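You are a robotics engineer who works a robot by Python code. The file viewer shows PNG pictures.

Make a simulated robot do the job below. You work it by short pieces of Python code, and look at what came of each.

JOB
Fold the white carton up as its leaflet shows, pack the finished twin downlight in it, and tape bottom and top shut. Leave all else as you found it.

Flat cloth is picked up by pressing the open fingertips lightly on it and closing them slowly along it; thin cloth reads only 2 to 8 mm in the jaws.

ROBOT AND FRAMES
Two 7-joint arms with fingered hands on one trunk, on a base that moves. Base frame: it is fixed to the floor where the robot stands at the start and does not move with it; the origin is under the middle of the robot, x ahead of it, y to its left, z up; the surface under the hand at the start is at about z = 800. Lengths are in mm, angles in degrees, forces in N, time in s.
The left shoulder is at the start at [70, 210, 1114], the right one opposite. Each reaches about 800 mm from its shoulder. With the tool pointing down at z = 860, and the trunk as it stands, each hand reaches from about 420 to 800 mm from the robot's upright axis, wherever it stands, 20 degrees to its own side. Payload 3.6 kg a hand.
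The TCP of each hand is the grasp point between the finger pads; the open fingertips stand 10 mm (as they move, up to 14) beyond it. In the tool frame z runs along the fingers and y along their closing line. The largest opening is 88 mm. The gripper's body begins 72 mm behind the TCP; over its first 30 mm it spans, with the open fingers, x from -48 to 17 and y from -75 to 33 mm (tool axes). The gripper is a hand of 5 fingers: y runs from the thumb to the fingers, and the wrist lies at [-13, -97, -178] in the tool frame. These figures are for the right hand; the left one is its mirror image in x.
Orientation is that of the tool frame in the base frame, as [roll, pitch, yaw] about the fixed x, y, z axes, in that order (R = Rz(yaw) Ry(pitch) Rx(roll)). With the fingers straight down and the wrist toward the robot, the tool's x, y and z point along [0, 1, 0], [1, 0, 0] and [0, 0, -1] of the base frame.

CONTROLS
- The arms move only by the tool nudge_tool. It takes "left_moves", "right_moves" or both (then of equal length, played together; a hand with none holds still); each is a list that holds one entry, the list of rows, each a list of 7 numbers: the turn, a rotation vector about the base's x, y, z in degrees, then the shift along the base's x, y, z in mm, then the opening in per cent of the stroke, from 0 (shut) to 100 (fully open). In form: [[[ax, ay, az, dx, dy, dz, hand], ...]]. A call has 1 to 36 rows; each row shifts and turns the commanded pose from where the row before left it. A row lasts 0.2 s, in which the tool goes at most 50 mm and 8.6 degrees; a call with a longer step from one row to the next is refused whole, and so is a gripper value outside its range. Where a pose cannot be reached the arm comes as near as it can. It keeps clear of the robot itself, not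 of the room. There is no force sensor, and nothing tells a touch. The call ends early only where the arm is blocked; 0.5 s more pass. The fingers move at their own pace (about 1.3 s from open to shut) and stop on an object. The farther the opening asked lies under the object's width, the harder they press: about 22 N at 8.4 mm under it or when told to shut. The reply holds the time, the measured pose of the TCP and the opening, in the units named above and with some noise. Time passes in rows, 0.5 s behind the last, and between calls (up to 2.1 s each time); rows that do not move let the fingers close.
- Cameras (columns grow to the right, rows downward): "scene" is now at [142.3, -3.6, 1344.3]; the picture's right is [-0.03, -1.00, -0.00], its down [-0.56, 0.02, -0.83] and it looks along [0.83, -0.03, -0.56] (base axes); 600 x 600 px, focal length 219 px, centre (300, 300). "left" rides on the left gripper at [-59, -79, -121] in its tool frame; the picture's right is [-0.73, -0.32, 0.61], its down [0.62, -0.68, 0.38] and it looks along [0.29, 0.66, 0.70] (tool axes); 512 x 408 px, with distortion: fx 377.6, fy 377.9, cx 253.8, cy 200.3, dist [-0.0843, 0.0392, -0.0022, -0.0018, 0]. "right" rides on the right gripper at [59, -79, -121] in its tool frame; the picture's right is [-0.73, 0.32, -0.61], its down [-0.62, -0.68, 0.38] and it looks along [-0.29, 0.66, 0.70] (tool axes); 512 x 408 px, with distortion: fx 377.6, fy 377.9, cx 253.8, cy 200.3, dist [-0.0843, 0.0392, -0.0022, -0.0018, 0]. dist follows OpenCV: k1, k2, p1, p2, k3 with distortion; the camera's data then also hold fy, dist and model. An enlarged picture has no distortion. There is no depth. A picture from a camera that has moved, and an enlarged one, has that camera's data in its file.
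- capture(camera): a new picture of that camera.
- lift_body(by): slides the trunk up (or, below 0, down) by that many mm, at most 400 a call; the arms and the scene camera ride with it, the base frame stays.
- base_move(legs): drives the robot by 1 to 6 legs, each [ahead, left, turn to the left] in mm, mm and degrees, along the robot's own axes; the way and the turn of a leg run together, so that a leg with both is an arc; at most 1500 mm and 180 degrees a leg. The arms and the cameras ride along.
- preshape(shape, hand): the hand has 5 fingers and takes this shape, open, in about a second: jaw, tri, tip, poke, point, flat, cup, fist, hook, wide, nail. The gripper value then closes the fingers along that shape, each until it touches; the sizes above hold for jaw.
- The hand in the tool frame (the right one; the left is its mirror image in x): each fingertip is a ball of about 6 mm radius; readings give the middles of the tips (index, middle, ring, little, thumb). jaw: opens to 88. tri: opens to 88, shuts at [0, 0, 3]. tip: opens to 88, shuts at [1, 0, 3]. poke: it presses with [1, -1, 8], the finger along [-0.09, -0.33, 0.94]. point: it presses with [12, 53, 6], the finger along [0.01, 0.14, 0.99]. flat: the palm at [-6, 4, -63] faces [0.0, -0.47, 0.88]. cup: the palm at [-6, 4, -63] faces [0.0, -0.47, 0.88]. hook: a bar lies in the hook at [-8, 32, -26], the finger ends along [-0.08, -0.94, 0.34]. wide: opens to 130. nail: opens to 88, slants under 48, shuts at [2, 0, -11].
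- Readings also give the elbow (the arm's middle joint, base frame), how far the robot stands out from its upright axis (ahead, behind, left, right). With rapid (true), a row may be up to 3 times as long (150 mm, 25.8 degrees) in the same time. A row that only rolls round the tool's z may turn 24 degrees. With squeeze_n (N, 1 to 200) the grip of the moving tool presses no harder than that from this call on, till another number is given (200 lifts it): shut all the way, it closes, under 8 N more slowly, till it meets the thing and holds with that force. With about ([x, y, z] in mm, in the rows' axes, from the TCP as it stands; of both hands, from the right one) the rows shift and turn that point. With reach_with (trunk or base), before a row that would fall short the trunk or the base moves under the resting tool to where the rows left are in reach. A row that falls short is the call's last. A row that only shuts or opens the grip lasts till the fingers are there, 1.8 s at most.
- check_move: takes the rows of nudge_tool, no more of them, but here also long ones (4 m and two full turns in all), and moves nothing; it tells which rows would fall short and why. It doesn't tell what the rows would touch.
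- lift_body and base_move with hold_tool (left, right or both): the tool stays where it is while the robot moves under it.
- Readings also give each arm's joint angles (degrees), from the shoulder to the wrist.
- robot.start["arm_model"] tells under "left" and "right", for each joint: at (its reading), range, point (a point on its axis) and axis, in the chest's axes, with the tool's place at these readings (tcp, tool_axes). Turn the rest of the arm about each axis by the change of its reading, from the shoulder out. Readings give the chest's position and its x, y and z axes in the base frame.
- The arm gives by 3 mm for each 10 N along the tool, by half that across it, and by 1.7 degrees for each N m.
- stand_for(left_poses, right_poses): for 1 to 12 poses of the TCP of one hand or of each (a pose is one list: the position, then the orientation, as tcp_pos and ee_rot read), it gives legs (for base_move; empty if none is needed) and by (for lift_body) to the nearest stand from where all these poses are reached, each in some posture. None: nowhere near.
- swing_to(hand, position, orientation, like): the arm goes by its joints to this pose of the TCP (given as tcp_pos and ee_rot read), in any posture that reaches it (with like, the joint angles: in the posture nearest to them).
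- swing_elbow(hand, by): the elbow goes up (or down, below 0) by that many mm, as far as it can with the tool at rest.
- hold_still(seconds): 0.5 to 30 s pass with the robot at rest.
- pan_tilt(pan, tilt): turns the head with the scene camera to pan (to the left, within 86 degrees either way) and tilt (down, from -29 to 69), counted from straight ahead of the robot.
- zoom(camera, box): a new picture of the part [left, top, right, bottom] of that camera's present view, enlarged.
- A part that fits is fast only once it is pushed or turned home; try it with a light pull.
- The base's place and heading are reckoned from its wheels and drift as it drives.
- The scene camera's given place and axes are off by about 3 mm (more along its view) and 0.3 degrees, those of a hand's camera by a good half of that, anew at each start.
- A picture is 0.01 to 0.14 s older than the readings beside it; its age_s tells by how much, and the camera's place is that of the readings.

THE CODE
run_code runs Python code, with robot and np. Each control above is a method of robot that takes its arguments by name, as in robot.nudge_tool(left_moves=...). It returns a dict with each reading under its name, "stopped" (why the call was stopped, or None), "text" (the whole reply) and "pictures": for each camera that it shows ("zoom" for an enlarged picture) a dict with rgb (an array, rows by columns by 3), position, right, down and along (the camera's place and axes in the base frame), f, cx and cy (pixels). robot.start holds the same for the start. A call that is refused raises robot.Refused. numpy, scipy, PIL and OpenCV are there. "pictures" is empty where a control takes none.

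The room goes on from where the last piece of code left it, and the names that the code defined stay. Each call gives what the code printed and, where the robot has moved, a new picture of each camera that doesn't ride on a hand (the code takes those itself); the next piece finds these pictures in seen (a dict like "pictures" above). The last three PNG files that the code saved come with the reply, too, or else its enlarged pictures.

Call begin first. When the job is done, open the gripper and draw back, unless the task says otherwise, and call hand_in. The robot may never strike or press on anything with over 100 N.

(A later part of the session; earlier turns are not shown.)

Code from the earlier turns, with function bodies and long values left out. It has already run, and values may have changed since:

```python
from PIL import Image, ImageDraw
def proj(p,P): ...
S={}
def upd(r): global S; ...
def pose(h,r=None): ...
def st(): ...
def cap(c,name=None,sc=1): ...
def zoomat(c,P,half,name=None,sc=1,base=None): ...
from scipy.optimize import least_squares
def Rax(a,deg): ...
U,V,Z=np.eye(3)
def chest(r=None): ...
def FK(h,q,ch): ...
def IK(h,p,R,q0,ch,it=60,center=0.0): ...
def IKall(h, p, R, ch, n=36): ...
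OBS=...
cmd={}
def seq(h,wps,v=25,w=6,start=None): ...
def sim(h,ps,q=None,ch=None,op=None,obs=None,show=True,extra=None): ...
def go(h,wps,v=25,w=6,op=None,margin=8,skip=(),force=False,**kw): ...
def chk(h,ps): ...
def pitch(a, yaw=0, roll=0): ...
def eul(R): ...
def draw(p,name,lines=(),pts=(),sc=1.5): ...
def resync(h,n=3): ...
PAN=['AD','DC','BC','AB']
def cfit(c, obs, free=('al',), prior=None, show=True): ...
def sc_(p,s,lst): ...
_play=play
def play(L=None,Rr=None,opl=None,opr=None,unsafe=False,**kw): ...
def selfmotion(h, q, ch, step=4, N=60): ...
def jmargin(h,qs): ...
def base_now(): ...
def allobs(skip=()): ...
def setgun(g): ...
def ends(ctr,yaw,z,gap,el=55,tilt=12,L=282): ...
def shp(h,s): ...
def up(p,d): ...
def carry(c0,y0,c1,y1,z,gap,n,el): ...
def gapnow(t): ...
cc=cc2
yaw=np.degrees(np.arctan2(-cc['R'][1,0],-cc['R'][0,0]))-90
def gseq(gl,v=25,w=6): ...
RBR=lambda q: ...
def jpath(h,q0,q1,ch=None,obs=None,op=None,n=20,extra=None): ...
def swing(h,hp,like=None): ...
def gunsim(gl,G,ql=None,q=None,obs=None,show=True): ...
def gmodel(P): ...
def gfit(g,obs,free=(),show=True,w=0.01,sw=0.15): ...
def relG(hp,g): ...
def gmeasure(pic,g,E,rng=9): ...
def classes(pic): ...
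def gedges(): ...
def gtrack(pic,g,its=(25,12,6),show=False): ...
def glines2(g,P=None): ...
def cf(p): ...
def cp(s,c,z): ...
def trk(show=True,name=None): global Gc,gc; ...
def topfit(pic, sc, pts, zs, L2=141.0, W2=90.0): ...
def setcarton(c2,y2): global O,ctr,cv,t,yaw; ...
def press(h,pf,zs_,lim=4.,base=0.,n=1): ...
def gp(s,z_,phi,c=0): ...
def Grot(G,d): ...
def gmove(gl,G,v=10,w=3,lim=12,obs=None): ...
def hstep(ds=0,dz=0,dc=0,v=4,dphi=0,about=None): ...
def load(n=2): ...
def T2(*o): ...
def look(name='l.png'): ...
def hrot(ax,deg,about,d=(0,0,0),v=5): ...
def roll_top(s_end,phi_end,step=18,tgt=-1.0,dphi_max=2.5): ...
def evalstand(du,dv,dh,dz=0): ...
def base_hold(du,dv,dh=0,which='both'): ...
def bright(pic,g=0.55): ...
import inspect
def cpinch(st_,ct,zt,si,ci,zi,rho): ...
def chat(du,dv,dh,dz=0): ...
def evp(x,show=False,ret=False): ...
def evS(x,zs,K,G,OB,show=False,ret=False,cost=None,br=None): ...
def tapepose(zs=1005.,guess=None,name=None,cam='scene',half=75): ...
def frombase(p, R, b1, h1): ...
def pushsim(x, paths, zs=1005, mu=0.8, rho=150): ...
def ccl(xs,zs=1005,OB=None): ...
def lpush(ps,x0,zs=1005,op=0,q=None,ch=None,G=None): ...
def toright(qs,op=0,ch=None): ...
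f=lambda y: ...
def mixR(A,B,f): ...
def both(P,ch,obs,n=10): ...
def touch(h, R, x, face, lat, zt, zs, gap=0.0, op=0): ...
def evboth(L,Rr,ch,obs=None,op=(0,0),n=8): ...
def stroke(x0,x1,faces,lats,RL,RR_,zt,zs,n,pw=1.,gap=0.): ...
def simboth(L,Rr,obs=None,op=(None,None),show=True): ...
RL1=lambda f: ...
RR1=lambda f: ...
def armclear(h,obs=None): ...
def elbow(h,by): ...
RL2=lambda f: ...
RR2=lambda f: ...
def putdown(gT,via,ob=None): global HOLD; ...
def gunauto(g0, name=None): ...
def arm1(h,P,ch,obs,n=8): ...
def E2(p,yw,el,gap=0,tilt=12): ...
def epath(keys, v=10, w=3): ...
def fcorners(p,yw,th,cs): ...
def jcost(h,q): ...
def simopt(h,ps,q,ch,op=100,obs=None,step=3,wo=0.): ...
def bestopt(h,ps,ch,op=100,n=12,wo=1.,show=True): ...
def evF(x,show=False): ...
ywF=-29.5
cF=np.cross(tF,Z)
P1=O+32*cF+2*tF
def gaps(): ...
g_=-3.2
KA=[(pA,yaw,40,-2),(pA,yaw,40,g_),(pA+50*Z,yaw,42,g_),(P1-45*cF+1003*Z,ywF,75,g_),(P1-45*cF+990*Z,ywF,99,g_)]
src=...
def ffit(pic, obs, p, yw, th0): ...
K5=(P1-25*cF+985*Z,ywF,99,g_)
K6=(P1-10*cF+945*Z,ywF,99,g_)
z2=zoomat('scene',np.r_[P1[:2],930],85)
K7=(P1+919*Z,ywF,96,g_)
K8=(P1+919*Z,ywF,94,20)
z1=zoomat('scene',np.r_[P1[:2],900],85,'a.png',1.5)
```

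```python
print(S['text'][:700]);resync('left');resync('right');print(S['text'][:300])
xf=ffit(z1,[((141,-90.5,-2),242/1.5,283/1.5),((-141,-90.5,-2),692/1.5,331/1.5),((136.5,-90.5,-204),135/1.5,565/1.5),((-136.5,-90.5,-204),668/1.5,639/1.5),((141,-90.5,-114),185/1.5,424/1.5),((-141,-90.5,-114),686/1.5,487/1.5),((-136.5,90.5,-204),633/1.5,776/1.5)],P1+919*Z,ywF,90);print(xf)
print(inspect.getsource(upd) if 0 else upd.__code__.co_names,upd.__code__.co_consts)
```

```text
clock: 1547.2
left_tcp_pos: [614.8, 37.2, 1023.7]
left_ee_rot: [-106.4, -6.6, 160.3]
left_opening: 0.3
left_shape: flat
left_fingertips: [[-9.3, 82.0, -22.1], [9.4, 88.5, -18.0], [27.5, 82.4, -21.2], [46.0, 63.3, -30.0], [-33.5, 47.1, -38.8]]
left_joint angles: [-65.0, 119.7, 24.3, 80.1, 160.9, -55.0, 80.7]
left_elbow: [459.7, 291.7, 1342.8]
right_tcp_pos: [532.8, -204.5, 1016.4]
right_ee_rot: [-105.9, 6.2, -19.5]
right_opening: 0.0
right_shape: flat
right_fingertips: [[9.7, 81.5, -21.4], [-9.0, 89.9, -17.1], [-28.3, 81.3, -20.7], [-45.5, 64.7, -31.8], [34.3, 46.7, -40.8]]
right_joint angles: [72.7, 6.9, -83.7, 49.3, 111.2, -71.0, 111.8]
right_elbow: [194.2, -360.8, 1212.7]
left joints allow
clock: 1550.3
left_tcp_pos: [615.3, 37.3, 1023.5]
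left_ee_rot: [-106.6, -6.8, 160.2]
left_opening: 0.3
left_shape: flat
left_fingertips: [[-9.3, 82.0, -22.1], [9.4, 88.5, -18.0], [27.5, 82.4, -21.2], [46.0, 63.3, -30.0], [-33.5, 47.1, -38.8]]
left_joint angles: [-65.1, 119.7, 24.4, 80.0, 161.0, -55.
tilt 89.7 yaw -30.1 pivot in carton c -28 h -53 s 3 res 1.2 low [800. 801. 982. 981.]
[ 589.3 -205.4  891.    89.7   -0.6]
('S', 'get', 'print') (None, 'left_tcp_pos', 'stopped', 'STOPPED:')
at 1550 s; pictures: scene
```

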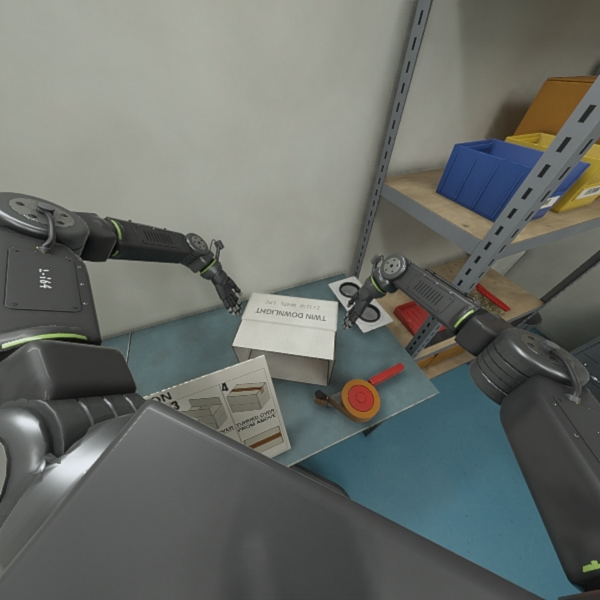

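```python
ywF=-30.1;tF=Rax(Z,ywF)@V;cF=np.cross(tF,Z);B0=np.r_[xf[:2],0.]
pB=B0-90*cF+900*Z;pE=B0-50*cF+892*Z;print(pB,pE)
KB=[(pB+130*Z+20*cF,ywF,60,40),(pB+60*Z,ywF,48,28),(pB,ywF,46,22),(pB,ywF,46,g_),(pB+25*Z+5*cF,ywF,55,g_),(pB+45*Z+10*cF,ywF,88,g_),(pE,ywF,90,g_),(pE,ywF,88,25),(pE+140*Z,ywF,75,40)]
L,Rr=epath(KB,15,5);P0=E2(*KB[0]);ch=chest()
for q,m,e in IKall('left',*P0[0],ch,16):
    qs,bad,best=sim('left',L,q=q,show=False);k=min(best,key=lambda k:best[k][0]);print(q.round().astype(int).tolist(),len(bad),jmargin('left',qs),k,best[k])
AR=seq('right',[P0[1]],20,5);qs,bad,best=sim('right',AR+Rr);print(jmargin('right',qs));print(chk('right',AR+Rr)[:150])
```

```text
[ 511.5 -160.2  900. ] [ 546.1 -180.3  892. ]
[-22, 60, 30, 115, -87, 67, -81] 0 (1, 6) leaflet (-54, 'fa1', 11)
[-22, 60, 30, 115, 93, -67, 99] 0 (1, 6) leaflet (-54, 'fa1', 11)
[128, 105, -135, 115, -74, 48, -85] 4 (1, 3) wall (63, 'cam', 26)
[128, 105, -135, 115, 106, -48, 95] 4 (1, 3) wall (63, 'cam', 26)
[-52, 75, 45, 115, -74, 48, -85] 0 (5, 6) leaflet (24, 'fa1', 8)
[-52, 75, 45, 115, 106, -48, 95] 0 (5, 6) leaflet (24, 'fa1', 8)
[41, 101, -62, 115, -51, 31, -99] 4 (1, 3) wall (63, 'cam', 26)
[41, 101, -62, 115, 129, -31, 81] 4 (1, 3) wall (63, 'cam', 26)
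[-4, 115, -32, 115, -4, 22, -138] 4 (1, 3) wall (63, 'cam', 26)
[-21, 131, -30, 115, -133, -29, -1] 3 (1, 1) wall (60, 'cam', 24)
[-35, 147, -34, 115, 72, 46, 162] 21 (1, 1) leaflet (66, 'wrist', 10)
[-35, 147, -34, 115, -108, -46, -18] 3 (1, 1) wall (60, 'cam', 24)
[145, 33, 146, 115, 72, 46, 162] 26 (1, 1) leaflet (85, 'wrist', 10)
[145, 33, 146, 115, -108, -46, -18] 6 (1, 3) wall (63, 'cam', 26)
[133, 19, 139, 115, 86, 65, 158] 26 (1, 1) leaflet (85, 'wrist', 10)
[133, 19, 139, 115, -94, -65, -22] 6 (1, 3) wall (63, 'cam', 26)
right 45 rows; unreachable [] 0 | clear {'dl': (46, 'i', 34)} | q [82, 26, -88, 85, 102, -53, 124]
(15, 6)
every row is in reach
right fingertips at the last pose, as now bent (base frame): [[518.0, -270.0, 1045.0], [504.0, -262.0, 1031.0], [485.0, -256.0,
at 1550 s; pictures: scene
```

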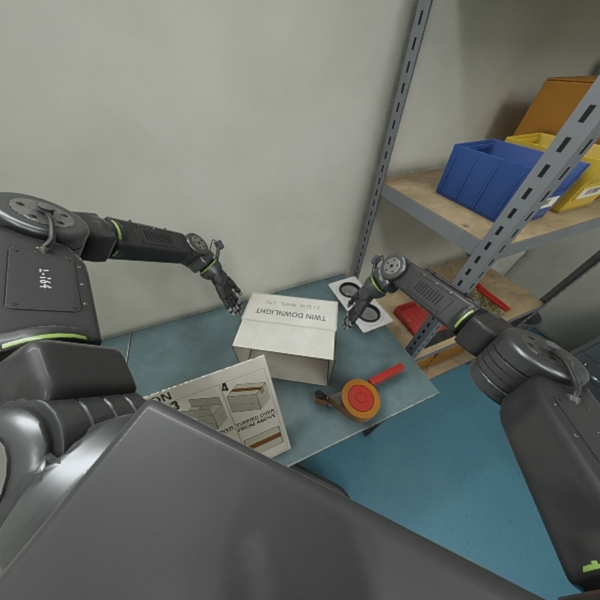

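```python
src='''
_play0=_play
def _play(L=None,Rr=None,opl=None,opr=None,**kw):
    ok=_play0(L,Rr,opl,opr,**kw)
    if 'short' in S['text'] or 'allow' in S['text']: print('!!',[l for l in S['text'].split('\\n') if 'short' in l or 'allow' in l])
    for h,ps in(('left',L),('right',Rr)):
        if ps and np.linalg.norm(pose(h)[0]-cmd[h][0])>12: raise RuntimeError(h+' is far off its aim')
    return ok
'''
if '_play0' not in globals(): open('lib13.py','a').write(src);exec(src)
KB=[(pB+90*Z+25*cF,ywF,70,30),(pB+50*Z,ywF,50,28),(pB,ywF,46,22),(pB,ywF,46,g_),(pB+25*Z+5*cF,ywF,55,g_),(pB+45*Z+10*cF,ywF,76,g_),(pE,ywF,76,g_),(pE,ywF,76,25),(pE+140*Z,ywF,70,40)]
L,Rr=epath(KB,15,5);P0=E2(*KB[0]);AL=seq('left',[P0[0]],10,3);AR=seq('right',[P0[1]],10,3)
simboth(AL+L,AR+Rr);print(chk('left',AL+L)[:150]);print(chk('right',AR+Rr)[:150])
play(AL,AR);st();print(armclear('left'),armclear('right'))
play(*epath(KB[:2],10,3));st();print(armclear('left'),armclear('right'))
```

```text
left 43 rows; unreachable [(15, 4, 2), (16, 9, 4), (17, 10, 4)] 4 | clear {'wall': (62, 'cam', 0), 'leaflet': (66, 'wrist', 18)} | q [120, 92, -130, 104, 119, -51, 95]
right 43 rows; unreachable [] 0 | clear {'dl': (48, 'i', 32)} | q [81, 29, -88, 91, 97, -48, 127]
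  jm (1, 3) (13, 6) mutual (272, 'm', 'm')
every row is in reach
left fingertips at the last pose, as now bent (base frame): [[650.0, 90.0, 1047.0], [635.0, 93.0, 1032.0], [617.0, 101.0, 1034.0
every row is in reach
right fingertips at the last pose, as now bent (base frame): [[517.0, -270.0, 1047.0], [504.0, -262.0, 1032.0], [485.0, -256.0, 
!! ["left joints allow a turn about the tool's z of: [140.0, -60.0]", "right joints allow a turn about the tool's z of: [60.0, -160.0]"]
left T [ 587.1  -43.5 1069.8] y [0.43, 0.07, -0.9] z [-0.4, -0.88, -0.26] open 0.3 flat q [-31, 84, 16, 107, 114, -46, 96] elb [ 431.4  339.5 1266.4]
right T [ 447.3 -282.9 1069.4] y [0.15, -0.4, -0.9] z [0.56, 0.79, -0.26] open 0.0 flat q [76, 28, -89, 93, 90, -45, 129] elb [  40.2 -457.3 1233.7]
base T [14.1 17.3] -43.4 chest z 1300.2 t 1553.6
{} {}
!! ["left joints allow a turn about the tool's z of: [120.0, -90.0]", "right joints allow a turn about the tool's z of: [120.0, -150.0]"]
left T [ 541.6  -20.5 1019.3] y [0.67, -0.08, -0.74] z [-0.33, -0.92, -0.2] open 0.3 flat q [-44, 61, 25, 117, 95, -35, 82] elb [ 342.5  377.9 1185.1]
right T [ 404.1 -257.  1018.5] y [0.4, -0.55, -0.74] z [0.64, 0.74, -0.21] open 0.0 flat q [63, 36, -91, 109, 44, -31, 149] elb [ -16.6 -456.7 1176.1]
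base T [14.1 17.3] -43.4 chest z 1299.2 t 1555.6
{'leaflet': (38, 'fa0')} {}
at 1556 s; pictures: scene
```

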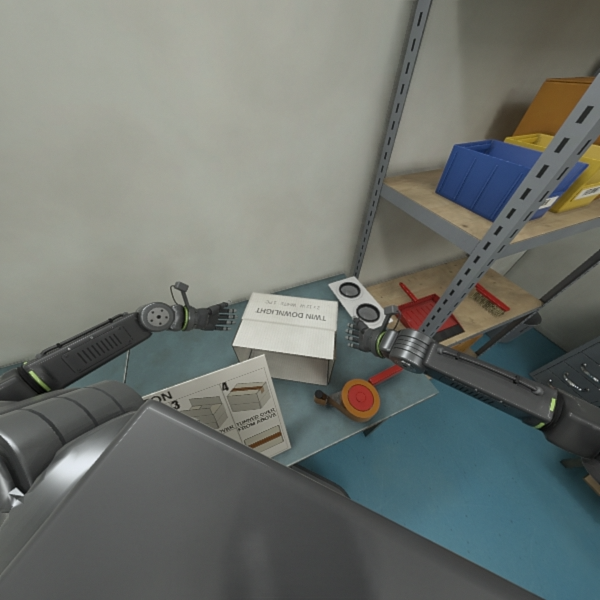

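```python
src='''
def _play(L=None,Rr=None,opl=None,opr=None,**kw):
    ok=_play0(L,Rr,opl,opr,**kw)
    if 'short' in S['text']: print('!!',[l for l in S['text'].split('\\n') if 'short' in l])
    for h,ps in(('left',L),('right',Rr)):
        if ps and np.linalg.norm(pose(h)[0]-cmd[h][0])>12: raise RuntimeError(h+' is far off its aim')
    return ok
'''
open('lib13.py','a').write(src);exec(src)
for q in selfmotion('left',S['left_joint angles'],chest())[::3]: print(q.round().astype(int).tolist(),FK('left',q,chest())[2][3].round())
elbow('left',115);st()
```

```text
[-17, 24, 34, 117, 73, -78, 77] [ 267.  268. 1031.]
[-21, 31, 31, 117, 76, -70, 79] [ 276.  298. 1051.]
[-26, 37, 29, 117, 80, -63, 80] [ 287.  325. 1076.]
[-31, 44, 27, 117, 84, -55, 82] [ 300.  347. 1103.]
[-35, 50, 26, 117, 88, -47, 82] [ 315.  363. 1132.]
[-41, 57, 25, 117, 92, -40, 82] [ 332.  375. 1162.]
[-46, 63, 26, 117, 97, -33, 82] [ 348.  381. 1191.]
[-53, 68, 28, 117, 102, -26, 80] [ 362.  382. 1217.]
[-60, 72, 31, 117, 108, -22, 76] [ 375.  380. 1238.]
left q [-63, 74, 32, 117, 111, -20, 74] {}
left T [ 541.5  -20.3 1019.4] y [0.67, -0.08, -0.74] z [-0.33, -0.92, -0.2] open 0.3 flat q [-63, 74, 32, 117, 111, -20, 74] elb [ 377.9  378.9 1246.8]
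right T [ 404.  -257.1 1018.5] y [0.4, -0.55, -0.74] z [0.63, 0.74, -0.21] open 0.0 flat q [62, 36, -91, 108, 44, -31, 149] elb [ -17.5 -456.2 1176. ]
base T [14.1 17.3] -43.4 chest z 1300.7 t 1556.7
at 1557 s; pictures: scene
```

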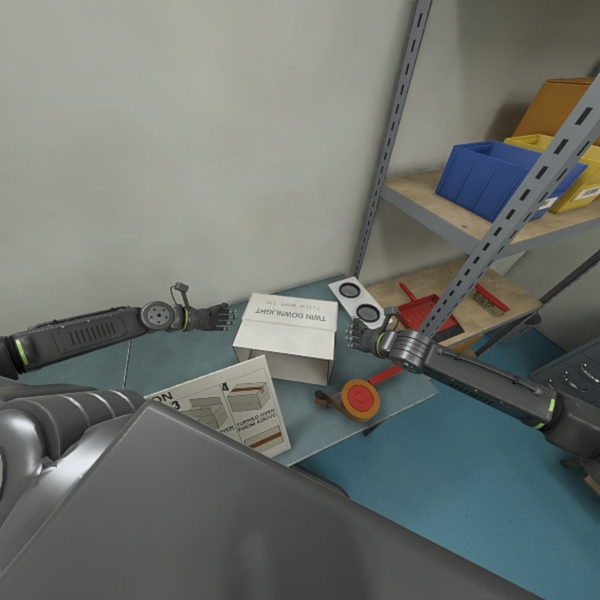

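```python
PF=E2(pB+190*Z+30*cF,ywF,55,70)[0]
go('left',[PF],v=12,w=3);st();print(armclear('left'))
q0=np.array(S['left_joint angles'])
for q,m,e in IKall('left',*PF,chest(),20):
    if q[0]>20 and q[4]>0: print(q.round().astype(int).tolist(),round(m),e.round());r=jpath('left',q0,q,obs={**OBS,'cart':(B0-102*cF+891*Z,Rax(Z,ywF),np.array([102,142,91.]))});print('    ',r)
```

```text
left T [ 593.1   -1.4 1161.3] y [0.62, -0.04, -0.79] z [-0.34, -0.91, -0.22] open 0.3 flat q [-45, 69, 53, 114, 107, -59, 93] elb [ 376.5  372.5 1224.6]
right T [ 404.1 -257.  1018.6] y [0.4, -0.55, -0.74] z [0.63, 0.74, -0.21] open 0.0 flat q [63, 36, -91, 109, 45, -31, 150] elb [ -15.8 -454.2 1176.2]
base T [14.1 17.4] -43.4 chest z 1297.8 t 1560.6
{}
[163, 122, -142, 113, 94, -77, 97] 4 [ 380.  337. 1148.]
     ({'leaflet': (12, 'elbow', np.float64(1.0))}, 337)
[141, 111, -132, 113, 105, -62, 94] 15 [ 381.  370. 1213.]
     ({'leaflet': (77, 'elbow', np.float64(1.0))}, 316)
[98, 104, -101, 113, 118, -47, 87] 31 [ 385.  382. 1285.]
     ({}, 295)
[43, 107, -59, 113, 139, -35, 72] 25 [ 391.  370. 1356.]
     ({}, 282)
[152, 29, 138, 113, 69, 54, 165] 7 [ 427.  150. 1516.]
     ({'leaflet': (22, 'ua4', np.float64(0.26))}, 366)
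[140, 18, 132, 113, 81, 69, 161] 11 [ 434.   79. 1504.]
     ({'leaflet': (5, 'ua4', np.float64(0.32))}, 353)
at 1561 s; pictures: scene
```

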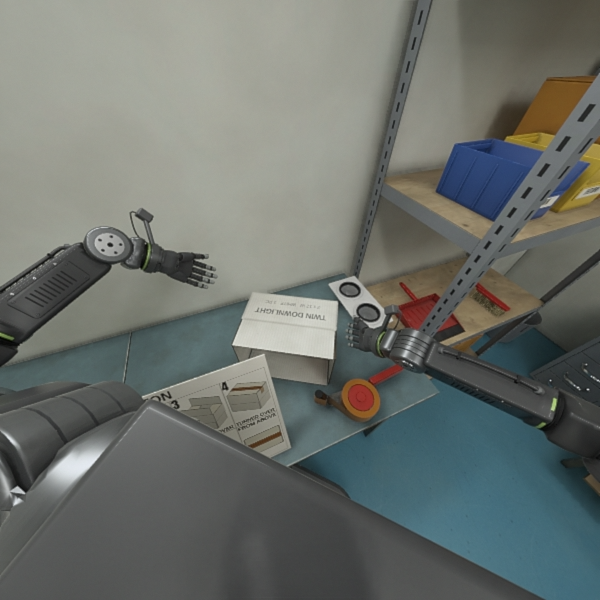

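```python
swing('left',PF,like=[70,104,-80,113,128,-41,80]);resync('left')
go('left',[E2(*KB[1])[0]],v=12,w=3);st();print(armclear('left'))
play(*epath(KB[1:3],8,3));st();print(armclear('left'),armclear('right'))
L,Rr=epath(KB[2:],15,5);print(chk('left',L)[:150]);print(chk('right',Rr)[:150])
zoomat('scene',np.r_[P1[:2],900],85,'a.png',1.3)
```

```text
None
left T [ 592.8   -1.9 1161.5] y [0.61, -0.04, -0.79] z [-0.35, -0.91, -0.22] open 0.3 flat q [66, 105, -76, 114, 129, -40, 80] elb [ 384.7  378.2 1325.6]
right T [ 404.1 -257.  1018.6] y [0.4, -0.55, -0.74] z [0.63, 0.74, -0.21] open 0.0 flat q [63, 36, -91, 109, 45, -31, 149] elb [ -15.8 -454.2 1176.2]
base T [14.1 17.4] -43.4 chest z 1297.7 t 1563.7
left T [ 541.2  -20.1 1019. ] y [0.67, -0.07, -0.74] z [-0.33, -0.92, -0.21] open 0.3 flat q [67, 98, -106, 117, 144, -10, 47] elb [ 410.3  361.8 1295.5]
right T [ 404.  -256.9 1018.7] y [0.4, -0.55, -0.74] z [0.64, 0.74, -0.21] open 0.0 flat q [63, 36, -91, 109, 45, -31, 150] elb [ -15.8 -454.2 1176.2]
base T [14.1 17.4] -43.4 chest z 1297.7 t 1568.4
{}
 off left [ 3.3  0.3 23. ] [ 1.1  1.6 -0.1]
 off right [ 1.1 -3.5 17.3] [0.5 1.1 0.1]
!! ['left hand out of reach, approached as far as the arm can: row 5 (row 5: joint 3, 5 at its end (1 is at the shoulder); short by 6.0 mm and 1.0 degrees)']
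Traceback (most recent call last):
  File "code292", line 3, in <module>
    play(*epath(KB[1:3],8,3));st();print(armclear('left'),armclear('right'))
    ~~~~^^^^^^^^^^^^^^^^^^^^^
  File "code64", line 15, in play
    return _play(L,Rr,opl,opr,**kw)
RuntimeError: left is far off its aim
at 1570 s; pictures: scene
```

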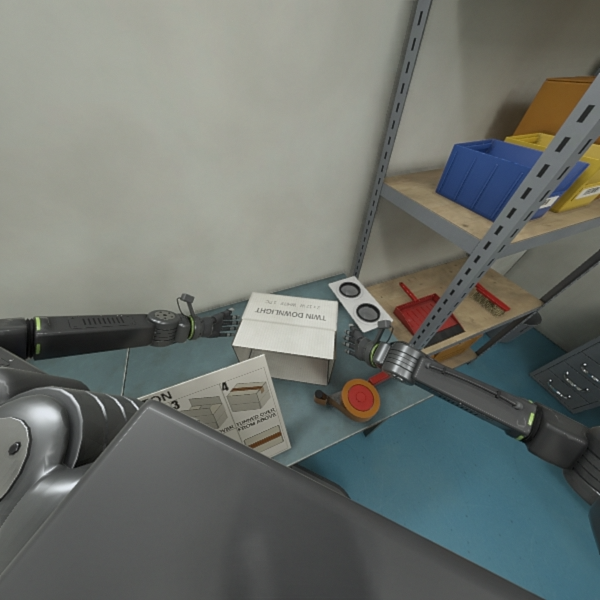

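```python
resync('left');resync('right');st()
go('left',[(cmd['left'][0]+[10,15,60],None),PF],v=12,w=3);st();q0=np.array(S['left_joint angles'])
cb_={'cart':(B0-102*cF+891*Z,Rax(Z,ywF),np.array([102,142,91.]))}
L,Rr=epath(KB[1:],15,5);A=seq('left',[E2(*KB[1])[0]],12,3,start=PF)
for q,m,e in IKall('left',*PF,chest(),30):
    if q[0]>0 and q[4]<0 and q[1]>60:
        qs,bad,best=simopt('left',A+L,q,chest(),wo=1);print(q.round().astype(int).tolist(),round(m),e.round(),jpath('left',q0,q,obs={**OBS,**cb_}),len(bad),jmargin('left',qs),best['leaflet'])
```

```text
left T [536.8 -22.4 987.7] y [0.7, -0.09, -0.71] z [-0.32, -0.92, -0.21] open 0.3 flat q [104, 96, -146, 114, 165, -7, 21] elb [ 415.3  355.6 1269.4]
right T [ 404.  -251.2  982. ] y [0.43, -0.57, -0.7] z [0.64, 0.74, -0.2] open 0.0 flat q [56, 35, -90, 105, 35, -27, 150] elb [ -17.7 -442.8 1148.3]
base T [14.1 17.4] -43.4 chest z 1298.9 t 1573.2
left T [ 591.7   -0.8 1160.3] y [0.61, -0.04, -0.79] z [-0.34, -0.91, -0.22] open 0.3 flat q [71, 105, -80, 114, 127, -41, 81] elb [ 383.4  381.6 1323.8]
right T [ 404.1 -251.2  981.9] y [0.43, -0.57, -0.7] z [0.64, 0.74, -0.2] open 0.0 flat q [56, 35, -90, 105, 35, -27, 150] elb [ -20.  -441.5 1149.6]
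base T [14.1 17.3] -43.4 chest z 1297.7 t 1577.0
[163, 122, -141, 113, -86, 77, -83] 4 [ 380.  337. 1148.] ({'wall': (33, 'r', np.float64(0.26)), 'leaflet': (12, 'elbow', np.float64(1.0))}, 356) 4 (1, 3) (18, 'elbow', 0)
[150, 115, -137, 113, -79, 67, -85] 10 [ 380.  361. 1190.] ({'wall': (35, 'r', np.float64(0.26)), 'leaflet': (54, 'elbow', np.float64(1.0))}, 352) 4 (1, 3) (60, 'elbow', 0)
[130, 109, -125, 113, -71, 57, -88] 22 [ 382.  376. 1236.] ({'wall': (39, 'r', np.float64(0.26))}, 353) 4 (1, 3) (73, 'wrist', 18)
[98, 105, -101, 113, -62, 47, -93] 31 [ 385.  381. 1285.] ({'wall': (44, 'r', np.float64(0.26))}, 360) 4 (1, 3) (73, 'wrist', 18)
[59, 105, -71, 113, -49, 39, -102] 31 [ 389.  376. 1333.] ({'wall': (48, 'r', np.float64(0.32))}, 370) 4 (1, 3) (73, 'wrist', 18)
[31, 110, -51, 113, -32, 32, -115] 31 [ 394.  362. 1379.] ({'wall': (52, 'r', np.float64(0.32))}, 385) 4 (1, 3) (73, 'wrist', 18)
[13, 117, -41, 113, -9, 29, -134] 30 [ 399.  337. 1421.] ({'wall': (58, 'r', np.float64(0.32))}, 401) 4 (1, 3) (73, 'wrist', 18)
at 1577 s; pictures: scene
```

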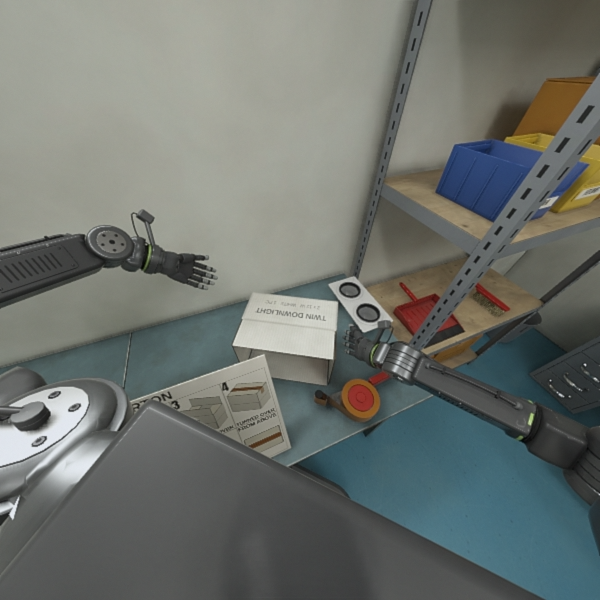

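```python
ch0=chest();b0,h0=base_now();AR=seq('right',[E2(*KB[1])[1]],12,3)
for du,dv,dh,dz in((0,0,0,50),(0,0,0,90),(0,0,8,60),(0,-30,8,40)):
    ch=chat(du,dv,dh,dz);print(du,dv,dh,dz)
    for like in(q0,[59,105,-71,113,-49,39,-102]):
        q,e,a=IK('left',*PF,np.array(like,float),ch);qs,bad,best=simopt('left',A+L,q,ch,wo=1);q2,b2,be2=sim('left',A+L,q=q,ch=ch,show=False)
        print('  L',q.round().astype(int).tolist(),len(bad),jmargin('left',qs),best['leaflet'],'| plain',len(b2),jmargin('left',q2),be2['leaflet'],np.round(qs[len(A)+4]).astype(int).tolist())
    qs,bad,best=simopt('right',AR+Rr,S['right_joint angles'],ch);print('  R',len(bad),jmargin('right',qs),best['shelf'])
```

```text
0 0 0 50
  L [69, 102, -87, 112, 129, -34, 74] 3 (1, 3) (55, 'fa3', 18) | plain 3 (1, 3) (58, 'fa3', 18) [-23, 72, -20, 104, 147, -8, 27]
  L [58, 103, -78, 112, -47, 32, -109] 1 (1, 3) (56, 'fa3', 18) | plain 1 (1, 3) (59, 'fa3', 18) [-22, 72, -21, 104, -30, 8, -157]
  R 0 (27, 7) (125, 'fa4', 30)
0 0 0 90
  L [69, 100, -94, 109, 134, -29, 66] 2 (1, 3) (46, 'fa3', 18) | plain 2 (1, 3) (54, 'fa3', 18) [-21, 61, -19, 96, 129, -14, 36]
  L [58, 100, -84, 109, -43, 28, -117] 0 (1, 7) (45, 'fa3', 18) | plain 0 (1, 7) (55, 'fa3', 18) [-21, 61, -18, 96, -52, 14, -143]
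  R 0 (28, 7) (126, 'fa4', 31)
0 0 8 60
  L [68, 88, -83, 107, 122, -36, 80] 0 (35, 6) (52, 'fa3', 17) | plain 0 (5, 5) (58, 'fa3', 18) [10, 68, -50, 99, 125, -10, 47]
  L [55, 88, -71, 107, -59, 36, -100] 0 (34, 7) (53, 'fa3', 17) | plain 0 (20, 7) (56, 'fa3', 18) [10, 68, -51, 99, -53, 10, -134]
  R 0 (21, 7) (120, 'fa3', 29)
0 -30 8 40
  L [69, 93, -83, 108, 127, -40, 76] 0 (17, 5) (47, 'fa3', 18) | plain 0 (1, 5) (55, 'fa3', 18) [0, 73, -41, 103, 136, -12, 38]
  L [57, 94, -71, 108, -52, 39, -105] 0 (30, 7) (48, 'fa3', 18) | plain 0 (1, 7) (56, 'fa3', 18) [-2, 72, -38, 103, -48, 13, -139]
  R 0 (18, 7) (110, 'fa3', 28)
at 1577 s; pictures: none, as the robot has not moved
```

```python
upd(robot.lift_body(by=60,hold_tool='both'));base_hold(0,0,11);resync('left');resync('right')
A=seq('left',[E2(*KB[1])[0]],12,3);AR=seq('right',[E2(*KB[1])[1]],12,3)
simboth(A+L,AR+[AR[-1]]*(len(A)-len(AR))+Rr);print(chk('left',A+L)[:100]);print(chk('right',AR+Rr)[:100])
play(A,AR);st();print(armclear('left'),armclear('right'))
zz=zoomat('scene',np.r_[P1[:2],900],85);draw(zz,'a.png',[np.array([B0+s*tF+c*cF+981*Z for s,c in((141,-2),(-141,-2),(-136.5,-204),(136.5,-204),(141,-2))])],sc=1.3)
```

```text
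None
left moved [-0.4 -1.2  0.2]
right moved [ 0.6 -1.9  0.2]
left T [ 591.4   -2.1 1160.2] y [0.61, -0.04, -0.79] z [-0.35, -0.91, -0.22] open 0.3 flat q [68, 84, -82, 107, 120, -37, 81] elb [ 395.6  385.3 1338.3]
right T [ 404.4 -251.5  980.2] y [0.43, -0.57, -0.71] z [0.65, 0.74, -0.2] open 0.0 flat q [39, 44, -79, 104, 22, -23, 155] elb [  -9.4 -442.6 1175.5]
base T [10.7 22.1] -32.3 chest z 1356.9 t 1581.1
left 43 rows; unreachable [] 0 | clear {'leaflet': (56, 'fa3', 18)} | q [98, 67, -123, 93, 134, -39, 82]
right 43 rows; unreachable [] 0 | clear {'dl': (48, 'i', 32)} | q [74, 44, -90, 98, 90, -41, 130]
  jm (17, 5) (16, 7) mutual (277, 'm', 'm')
every row is in reach
left fingertips at the last pose, as now bent (base frame): [[649.0, 92.0, 104
every row is in reach
right fingertips at the last pose, as now bent (base frame): [[516.0, -269.0, 
left T [ 540.6  -20.1 1020. ] y [0.67, -0.07, -0.74] z [-0.33, -0.92, -0.21] open 0.3 flat q [46, 76, -84, 105, 127, -11, 59] elb [ 408.8  366.  1290.6]
right T [ 401.9 -255.5 1018.7] y [0.39, -0.55, -0.74] z [0.63, 0.74, -0.21] open 0.0 flat q [44, 47, -79, 110, 32, -28, 151] elb [ -11.6 -451.9 1194.9]
base T [10.7 22.1] -32.3 chest z 1356.6 t 1587.2
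{} {}
at 1587 s; pictures: scene, a.png
```

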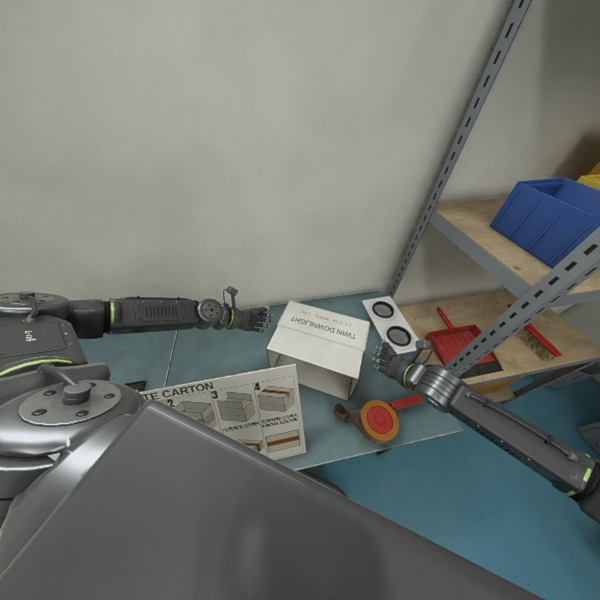

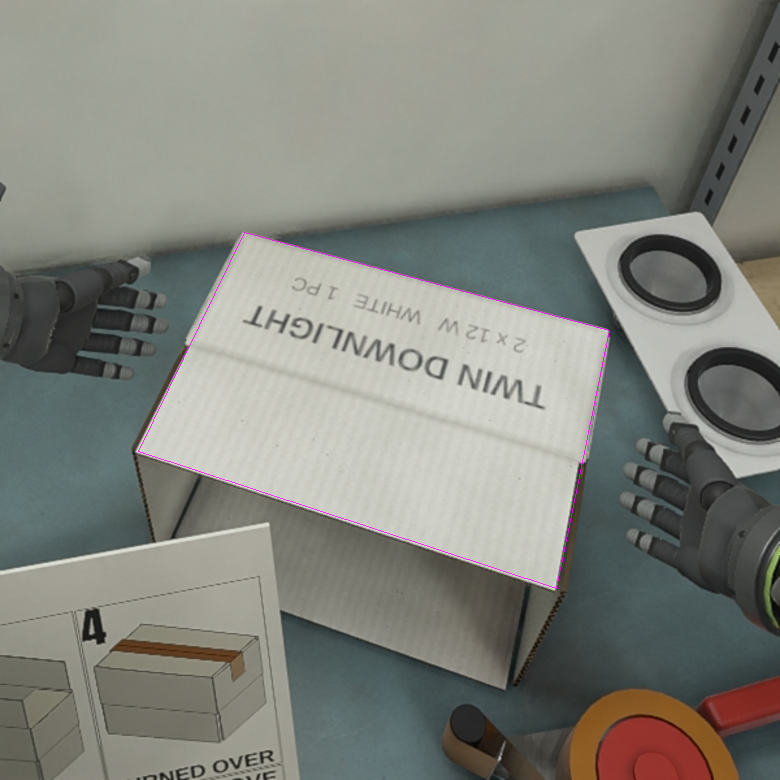

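```python
Km=(pB+25*Z,ywF,48,25)
play(*epath([KB[1],Km],8,3));print(armclear('left'));play(*epath([Km,KB[2]],8,3));st();print(armclear('left'),armclear('right'))
assert min([v[0] for v in armclear('left').values()]+[99])>20
K_=(pB,ywF,46,3);play(*epath([KB[2],K_],5));play(*epath([K_,KB[3]],2));gaps()
play(*epath(KB[3:5],4,2));z1=zoomat('scene',np.r_[P1[:2],920],85)
play(*epath(KB[4:6],4,2.5));z2=zoomat('scene',np.r_[P1[:2],920],85);gaps();st()
Image.fromarray(np.hstack([z1['rgb'],z2['rgb']])).save('a.png')
```

```text
{}
left T [533.7 -21.9 965.7] y [0.72, -0.09, -0.69] z [-0.31, -0.93, -0.2] open 0.3 flat q [22, 68, -64, 98, 139, -10, 36] elb [ 388.9  360.  1233.1]
right T [ 401.7 -247.2  964.5] y [0.44, -0.57, -0.69] z [0.64, 0.74, -0.2] open 0.0 flat q [34, 43, -75, 102, 21, -22, 150] elb [ -19.4 -428.  1156.7]
base T [10.7 22.1] -32.3 chest z 1356.6 t 1590.2
{'leaflet': (58, 'fa3')} {'roll2': (74, 'l')}
 off left [2.6 1.1 1.1] [ 0.3 -0.4  0.5]
span [288.3 281.4 287.6 295.6] dev 2.5 0.1 fl [[82.0, -22.0], [89.0, -17.0], [82.0, -21.0]]
 off right [-3.  -0.9  0.1] [-0.2  0.1 -0.4]
span [292.3 287.8 289.6 298. ] dev 2.6 -1.8 fl [[82.0, -22.0], [88.0, -15.0], [83.0, -20.0]]
left T [ 565.   -68.4 1027.2] y [0.35, 0.13, -0.93] z [-0.42, -0.86, -0.27] open 0.3 flat q [85, 61, -121, 92, 132, -31, 85] elb [ 465.6  287.5 1332. ]
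right T [ 456.9 -251.4 1026.3] y [0.06, -0.36, -0.93] z [0.54, 0.79, -0.27] open 0.0 flat q [56, 35, -80, 93, 78, -45, 133] elb [  70.5 -444.8 1217.6]
base T [10.7 22.1] -32.3 chest z 1359.9 t 1603.0
at 1603 s; pictures: scene, a.png
```

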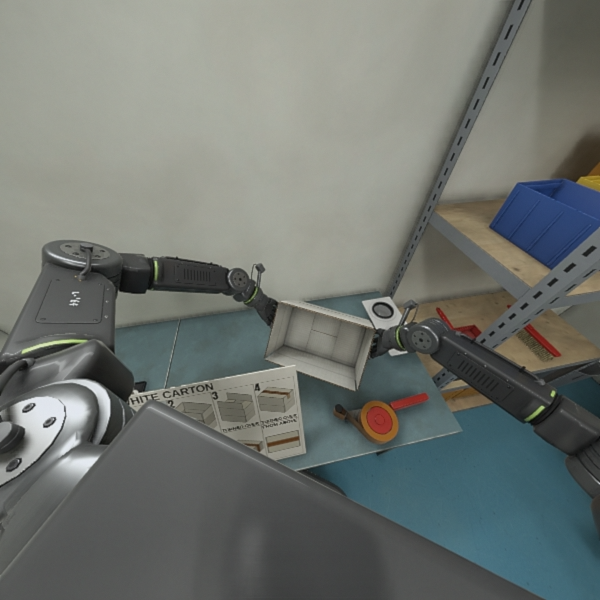

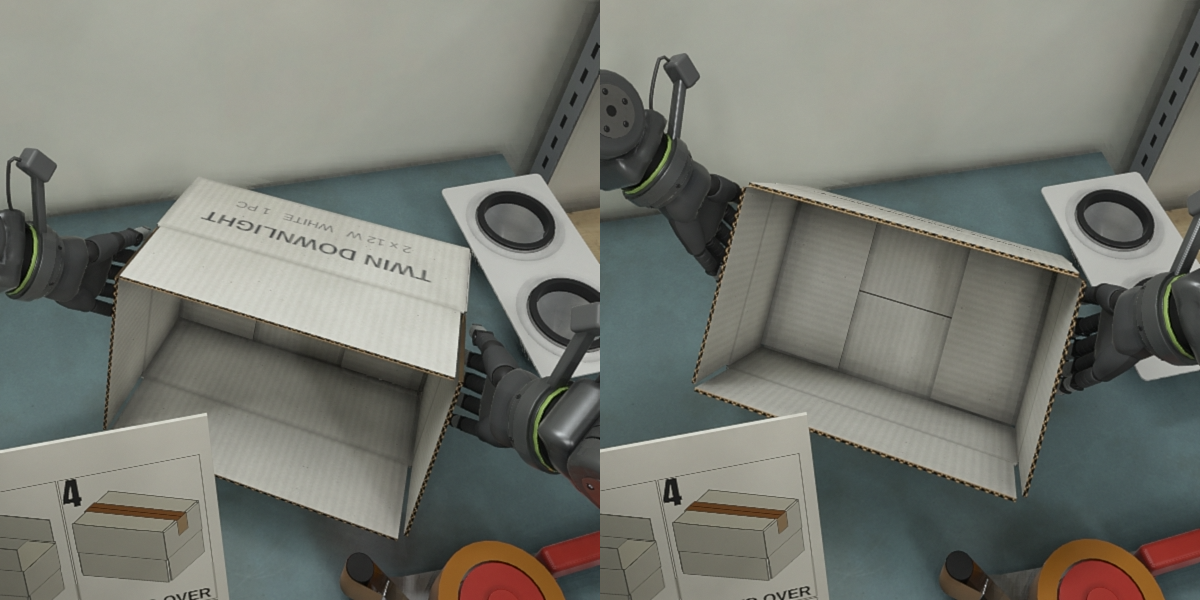

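```python
ffit(z2,[((136.5,-89,-204),150,184),((-136.5,-89,-204),478,274),((136.5,89,-204),97,390),((-136.5,89,-204),416,498),((138,86,-8),162,345),((-138,86,-8),417,427)],KB[5][0],ywF,135)
```

```text
tilt 138.8 yaw -30.2 pivot in carton c -8 h -91 s -0 res 2.0 low [ 965.  812.  931. 1085.]
at 1603 s; pictures: none, as the robot has not moved
```

```python
p0=pB-15*cF+12*tF;p0[2]=945;edge=p0-16*cF;edge[2]=800
K=[KB[5],(p0,ywF,80,g_)]
for rho in(50,58,66,74,82,89):
    a=np.radians(rho);K.append((edge+(98*np.sin(a)-91*np.cos(a))*cF*(1 if rho<75 else 0.93)+(98*np.cos(a)+91*np.sin(a))*Z,ywF,80,g_))
L,Rr=epath(K,4,2.5);simboth(L,Rr);print(chk('left',L)[:100]);print(chk('right',Rr)[:100])
play(*epath(K[:5],4,2.5));z1=zoomat('scene',np.r_[P1[:2],920],85)
play(*epath(K[4:],4,2.5));z2=zoomat('scene',np.r_[P1[:2],920],85);gaps();st()
Image.fromarray(np.hstack([z1['rgb'],z2['rgb']])).save('a.png')
```

```text
left 34 rows; unreachable [] 0 | clear {} | q [73, 47, -112, 63, 145, -43, 72]
right 34 rows; unreachable [] 0 | clear {} | q [55, 21, -77, 63, 91, -48, 112]
  jm (19, 5) (33, 6) mutual (278, 'm', 'm')
every row is in reach
left fingertips at the last pose, as now bent (base frame): [[658.0, 55.0, 906
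every row is in reach
right fingertips at the last pose, as now bent (base frame): [[554.0, -221.0, 
span [287.9 282.2 283.3 296.3] dev 2.5 -0.8 fl [[82.0, -22.0], [88.0, -16.0], [81.0, -18.0]]
left T [617.7 -83.2 973.8] y [0.29, 0.16, -0.94] z [-0.43, -0.86, -0.28] open 0.3 flat q [73, 49, -111, 66, 142, -42, 74] elb [ 479.2  225.6 1281.7]
right T [ 509.5 -268.1  974.9] y [0.0, -0.33, -0.94] z [0.52, 0.8, -0.28] open 0.3 flat q [56, 22, -77, 66, 90, -48, 115] elb [ 120.2 -403.2 1197.2]
base T [10.7 22.1] -32.3 chest z 1357.5 t 1614.6
at 1615 s; pictures: scene, a.png
```

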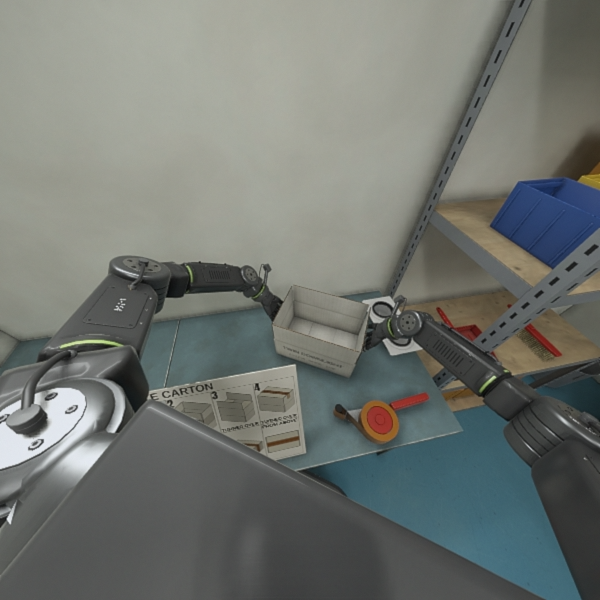

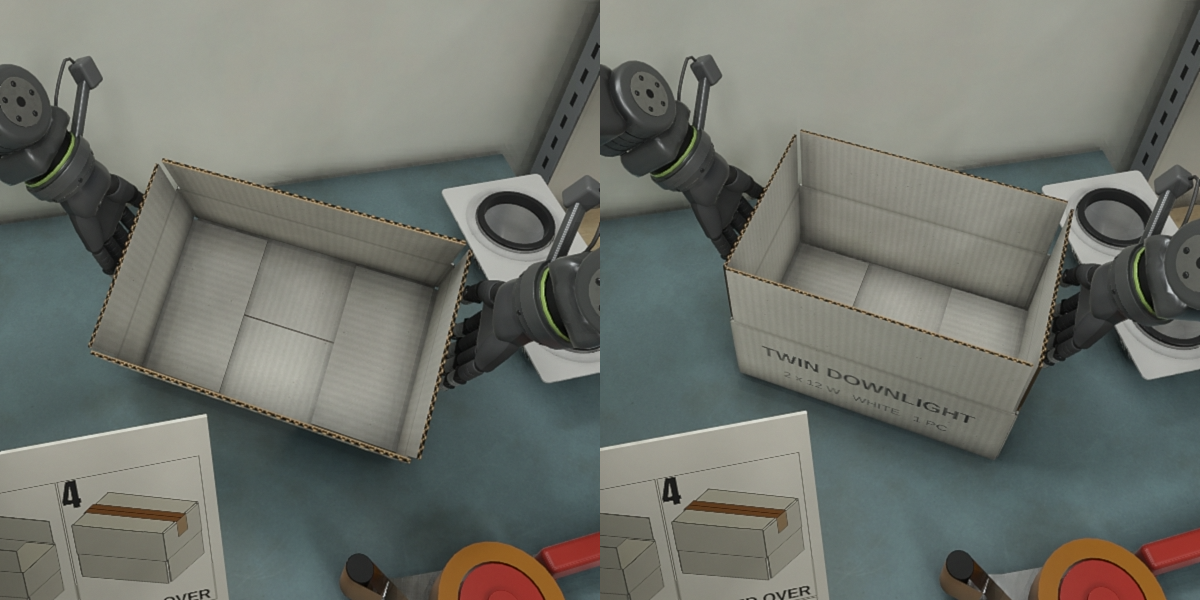

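```python
Kl=K[-1];play(*epath([Kl,(Kl[0]-1.5*Z,ywF,80,g_),(Kl[0]-1.5*Z,ywF,80,4),(Kl[0],ywF,78,28)],4,2.5))
play(*epath([(Kl[0],ywF,78,28),(Kl[0]+170*Z-20*cF,ywF,70,45)],15,2.5));st();print(armclear('left'),armclear('right'))
go('left',[(np.array([560,120,1190.]),pitch(30,-25,0))],v=20,w=5);shp('left','jaw')
go('right',[(np.array([400,-360,1130.]),pitch(20,15,0))],v=20,w=5);shp('right','jaw');st()
zc_=zoomat('scene',np.array([568,-180,920.]),70,'a.png',1.7)
```

```text
off right [-0.4  2.4 -0.7] [-0.1  0.1 -0.2]
 off left [-1.9  1.3  1. ] [-0.1  0.2  0.2]
left T [ 609.1  -25.7 1143. ] y [0.42, 0.07, -0.9] z [-0.4, -0.88, -0.26] open 0.3 flat q [91, 73, -106, 95, 126, -48, 89] elb [ 439.   340.7 1350.6]
right T [ 457.9 -291.2 1141.9] y [0.14, -0.41, -0.9] z [0.56, 0.78, -0.26] open 80.7 flat q [67, 43, -74, 102, 83, -53, 134] elb [  50.6 -475.  1266.3]
base T [10.7 22.1] -32.3 chest z 1355.9 t 1620.6
{} {}
model: unreachable [(21, 6, 1), (22, 9, 2)] 2 left hand would fall short: row 22, 23 (row 22: joint 4 at its end (1 is at the shoulder); short by 5.0 mm and 3.0 degrees; the last pose is in reach with the trunk moved by -150.0 mm; with reach_with the robot looks for a place from which the rows are in reach)
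left fingertips at the last pose, as now bent (base frame): [[586.0, 189.0, 1252.0], [599.0, 205.0, 1250.0], [596.0, 225.0, 1250.0], [581.0, 248.0, 1249.0], [543.0, 176.0, 1249.0]]
Traceback (most recent call last):
  File "code299", line 3, in <module>
    go('left',[(np.array([560,120,1190.]),pitch(30,-25,0))],v=20,w=5);shp('left','jaw')
    ~~^^^^^^^^^^^^^^^^^^^^^^^^^^^^^^^^^^^^^^^^^^^^^^^^^^^^^^^^^^^^^^^
RuntimeError: unreachable
at 1621 s; pictures: scene
```

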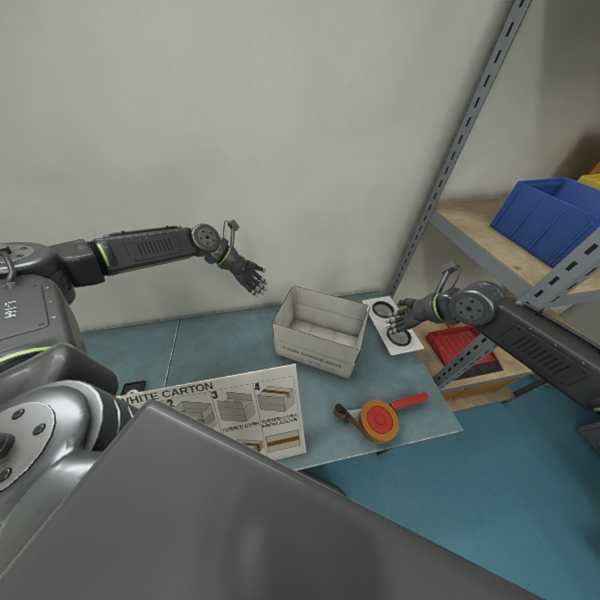

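```python
shp('left','jaw');shp('right','jaw')
go('left',[(np.array([640,60,1160.]),pitch(25,-35,0))],v=20,w=5)
go('right',[(np.array([430,-400,1080.]),pitch(20,10,0))],v=20,w=5);st();print(armclear('left'),armclear('right'))
zc_=zoomat('scene',np.array([568,-180,920.]),65,'a.png',1.7)
zd=zoomat('right',np.array([565,-458,880.]),256,'b.png',1.7)
```

```text
left T [ 641.3   59.2 1160.6] y [0.74, -0.52, 0.42] z [0.35, -0.24, -0.91] open 80.7 jaw q [92, 92, -107, 124, 25, -32, 67] elb [ 366.8  412.6 1349.1]
right T [ 431.  -398.3 1080.1] y [0.93, 0.16, 0.34] z [0.33, 0.07, -0.94] open 85.6 jaw q [74, 54, -94, 101, 58, -19, 23] elb [   3.7 -493.6 1293.6]
base T [10.7 22.1] -32.3 chest z 1356.2 t 1634.5
{} {}
at 1636 s; pictures: scene, a.png, b.png
```

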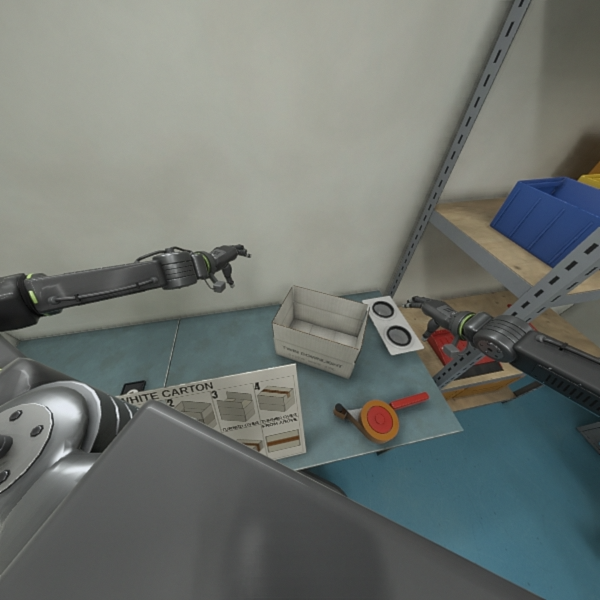

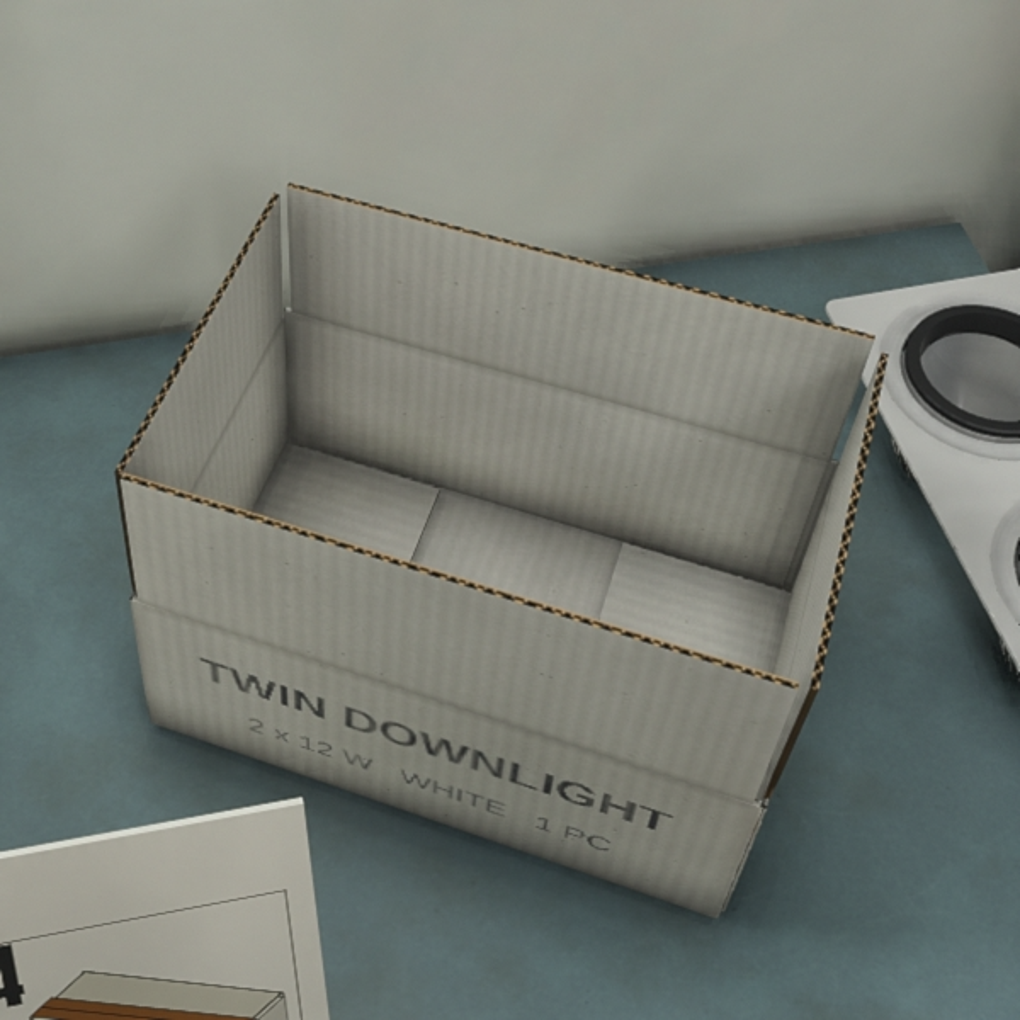

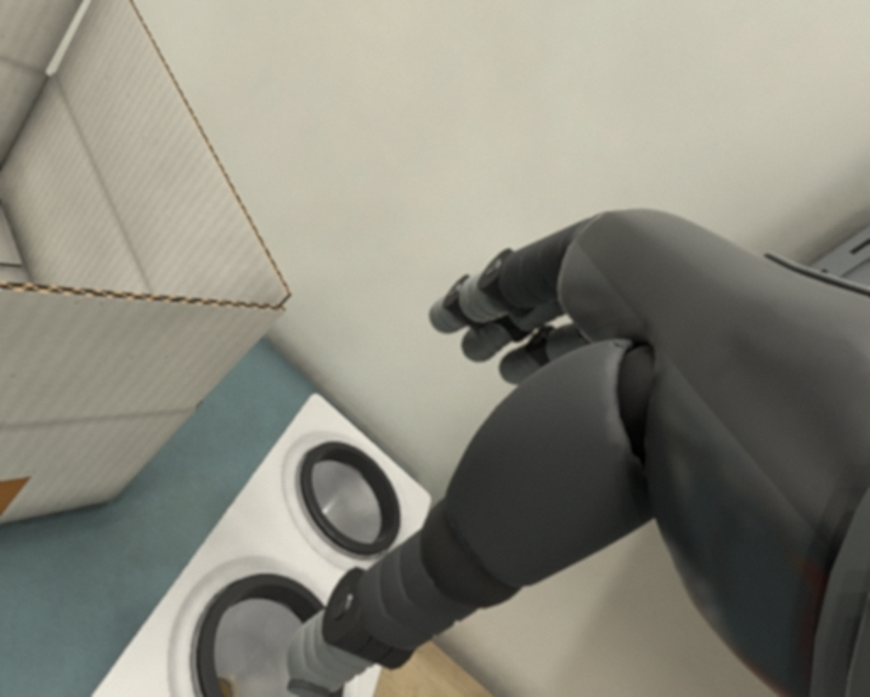

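```python
setcarton([568,-180],-30.2);cc['p'][2]=858.5
cc['f']={k+'b':0. for k in PAN};cc['f'].update({k+'t':90. for k in PAN})
cc=cfit(cc,sc_(zc_,1.7,[('ADb.A1',122,473),('ADb.D1',799,685),('BCb.B1',289,185),('BCb.C1',874,337),('ABb.B1',278,194),('ABb.A1',119,469),('DCb.C1',885,354),('DCb.D1',817,688),('At',157,722),('Dt',720,913),('Ab',133,597),('Db',762,803),('Bb',288,310),('Cb',838,460)]),free=('ADb','BCb','ABb','DCb'),prior=lambda d,P:[d['R'][0,2]*300,d['R'][1,2]*300])
go('right',[(np.array([470,-455,1010.]),pitch(-12,0,0))],v=15,w=4,op=60);st();print(armclear('right',allobs()))
zd=cap('right','b.png',1.7)
zs_=zoomat('scene',np.array([565,-458,870.]),45,'a.png',1.5)
```

```text
fit [0.9, 1.0, 0.8, 2.5, 1.9, 1.5, 1.4, 1.3, 2.9, 1.7, 2.0, 2.8, 2.7, 3.8] al 89.1 {'ADb': np.float64(0.0), 'DCb': np.float64(-1.1), 'BCb': np.float64(-1.5), 'ABb': np.float64(0.1), 'ADt': 90.0, 'DCt': 90.0, 'BCt': 90.0, 'ABt': 90.0} ctr [ 559.5 -173.8  860.1] x [-0.51, -0.86, 0.002] z [-0.0, 0.002, 1.0]
left T [ 641.5   59.7 1160.5] y [0.74, -0.52, 0.42] z [0.35, -0.25, -0.91] open 80.7 jaw q [92, 92, -107, 124, 25, -32, 67] elb [ 365.8  411.3 1345.8]
right T [ 468.6 -453.2 1009.4] y [0.98, 0.0, -0.21] z [-0.21, 0.0, -0.98] open 53.6 jaw q [80, 28, -102, 62, 89, -46, 2] elb [ 132.7 -445.2 1299.7]
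base T [10.7 22.1] -32.3 chest z 1355.5 t 1640.0
{'shelf': (60, 'wrist')}
at 1641 s; pictures: scene, b.png, a.png
```

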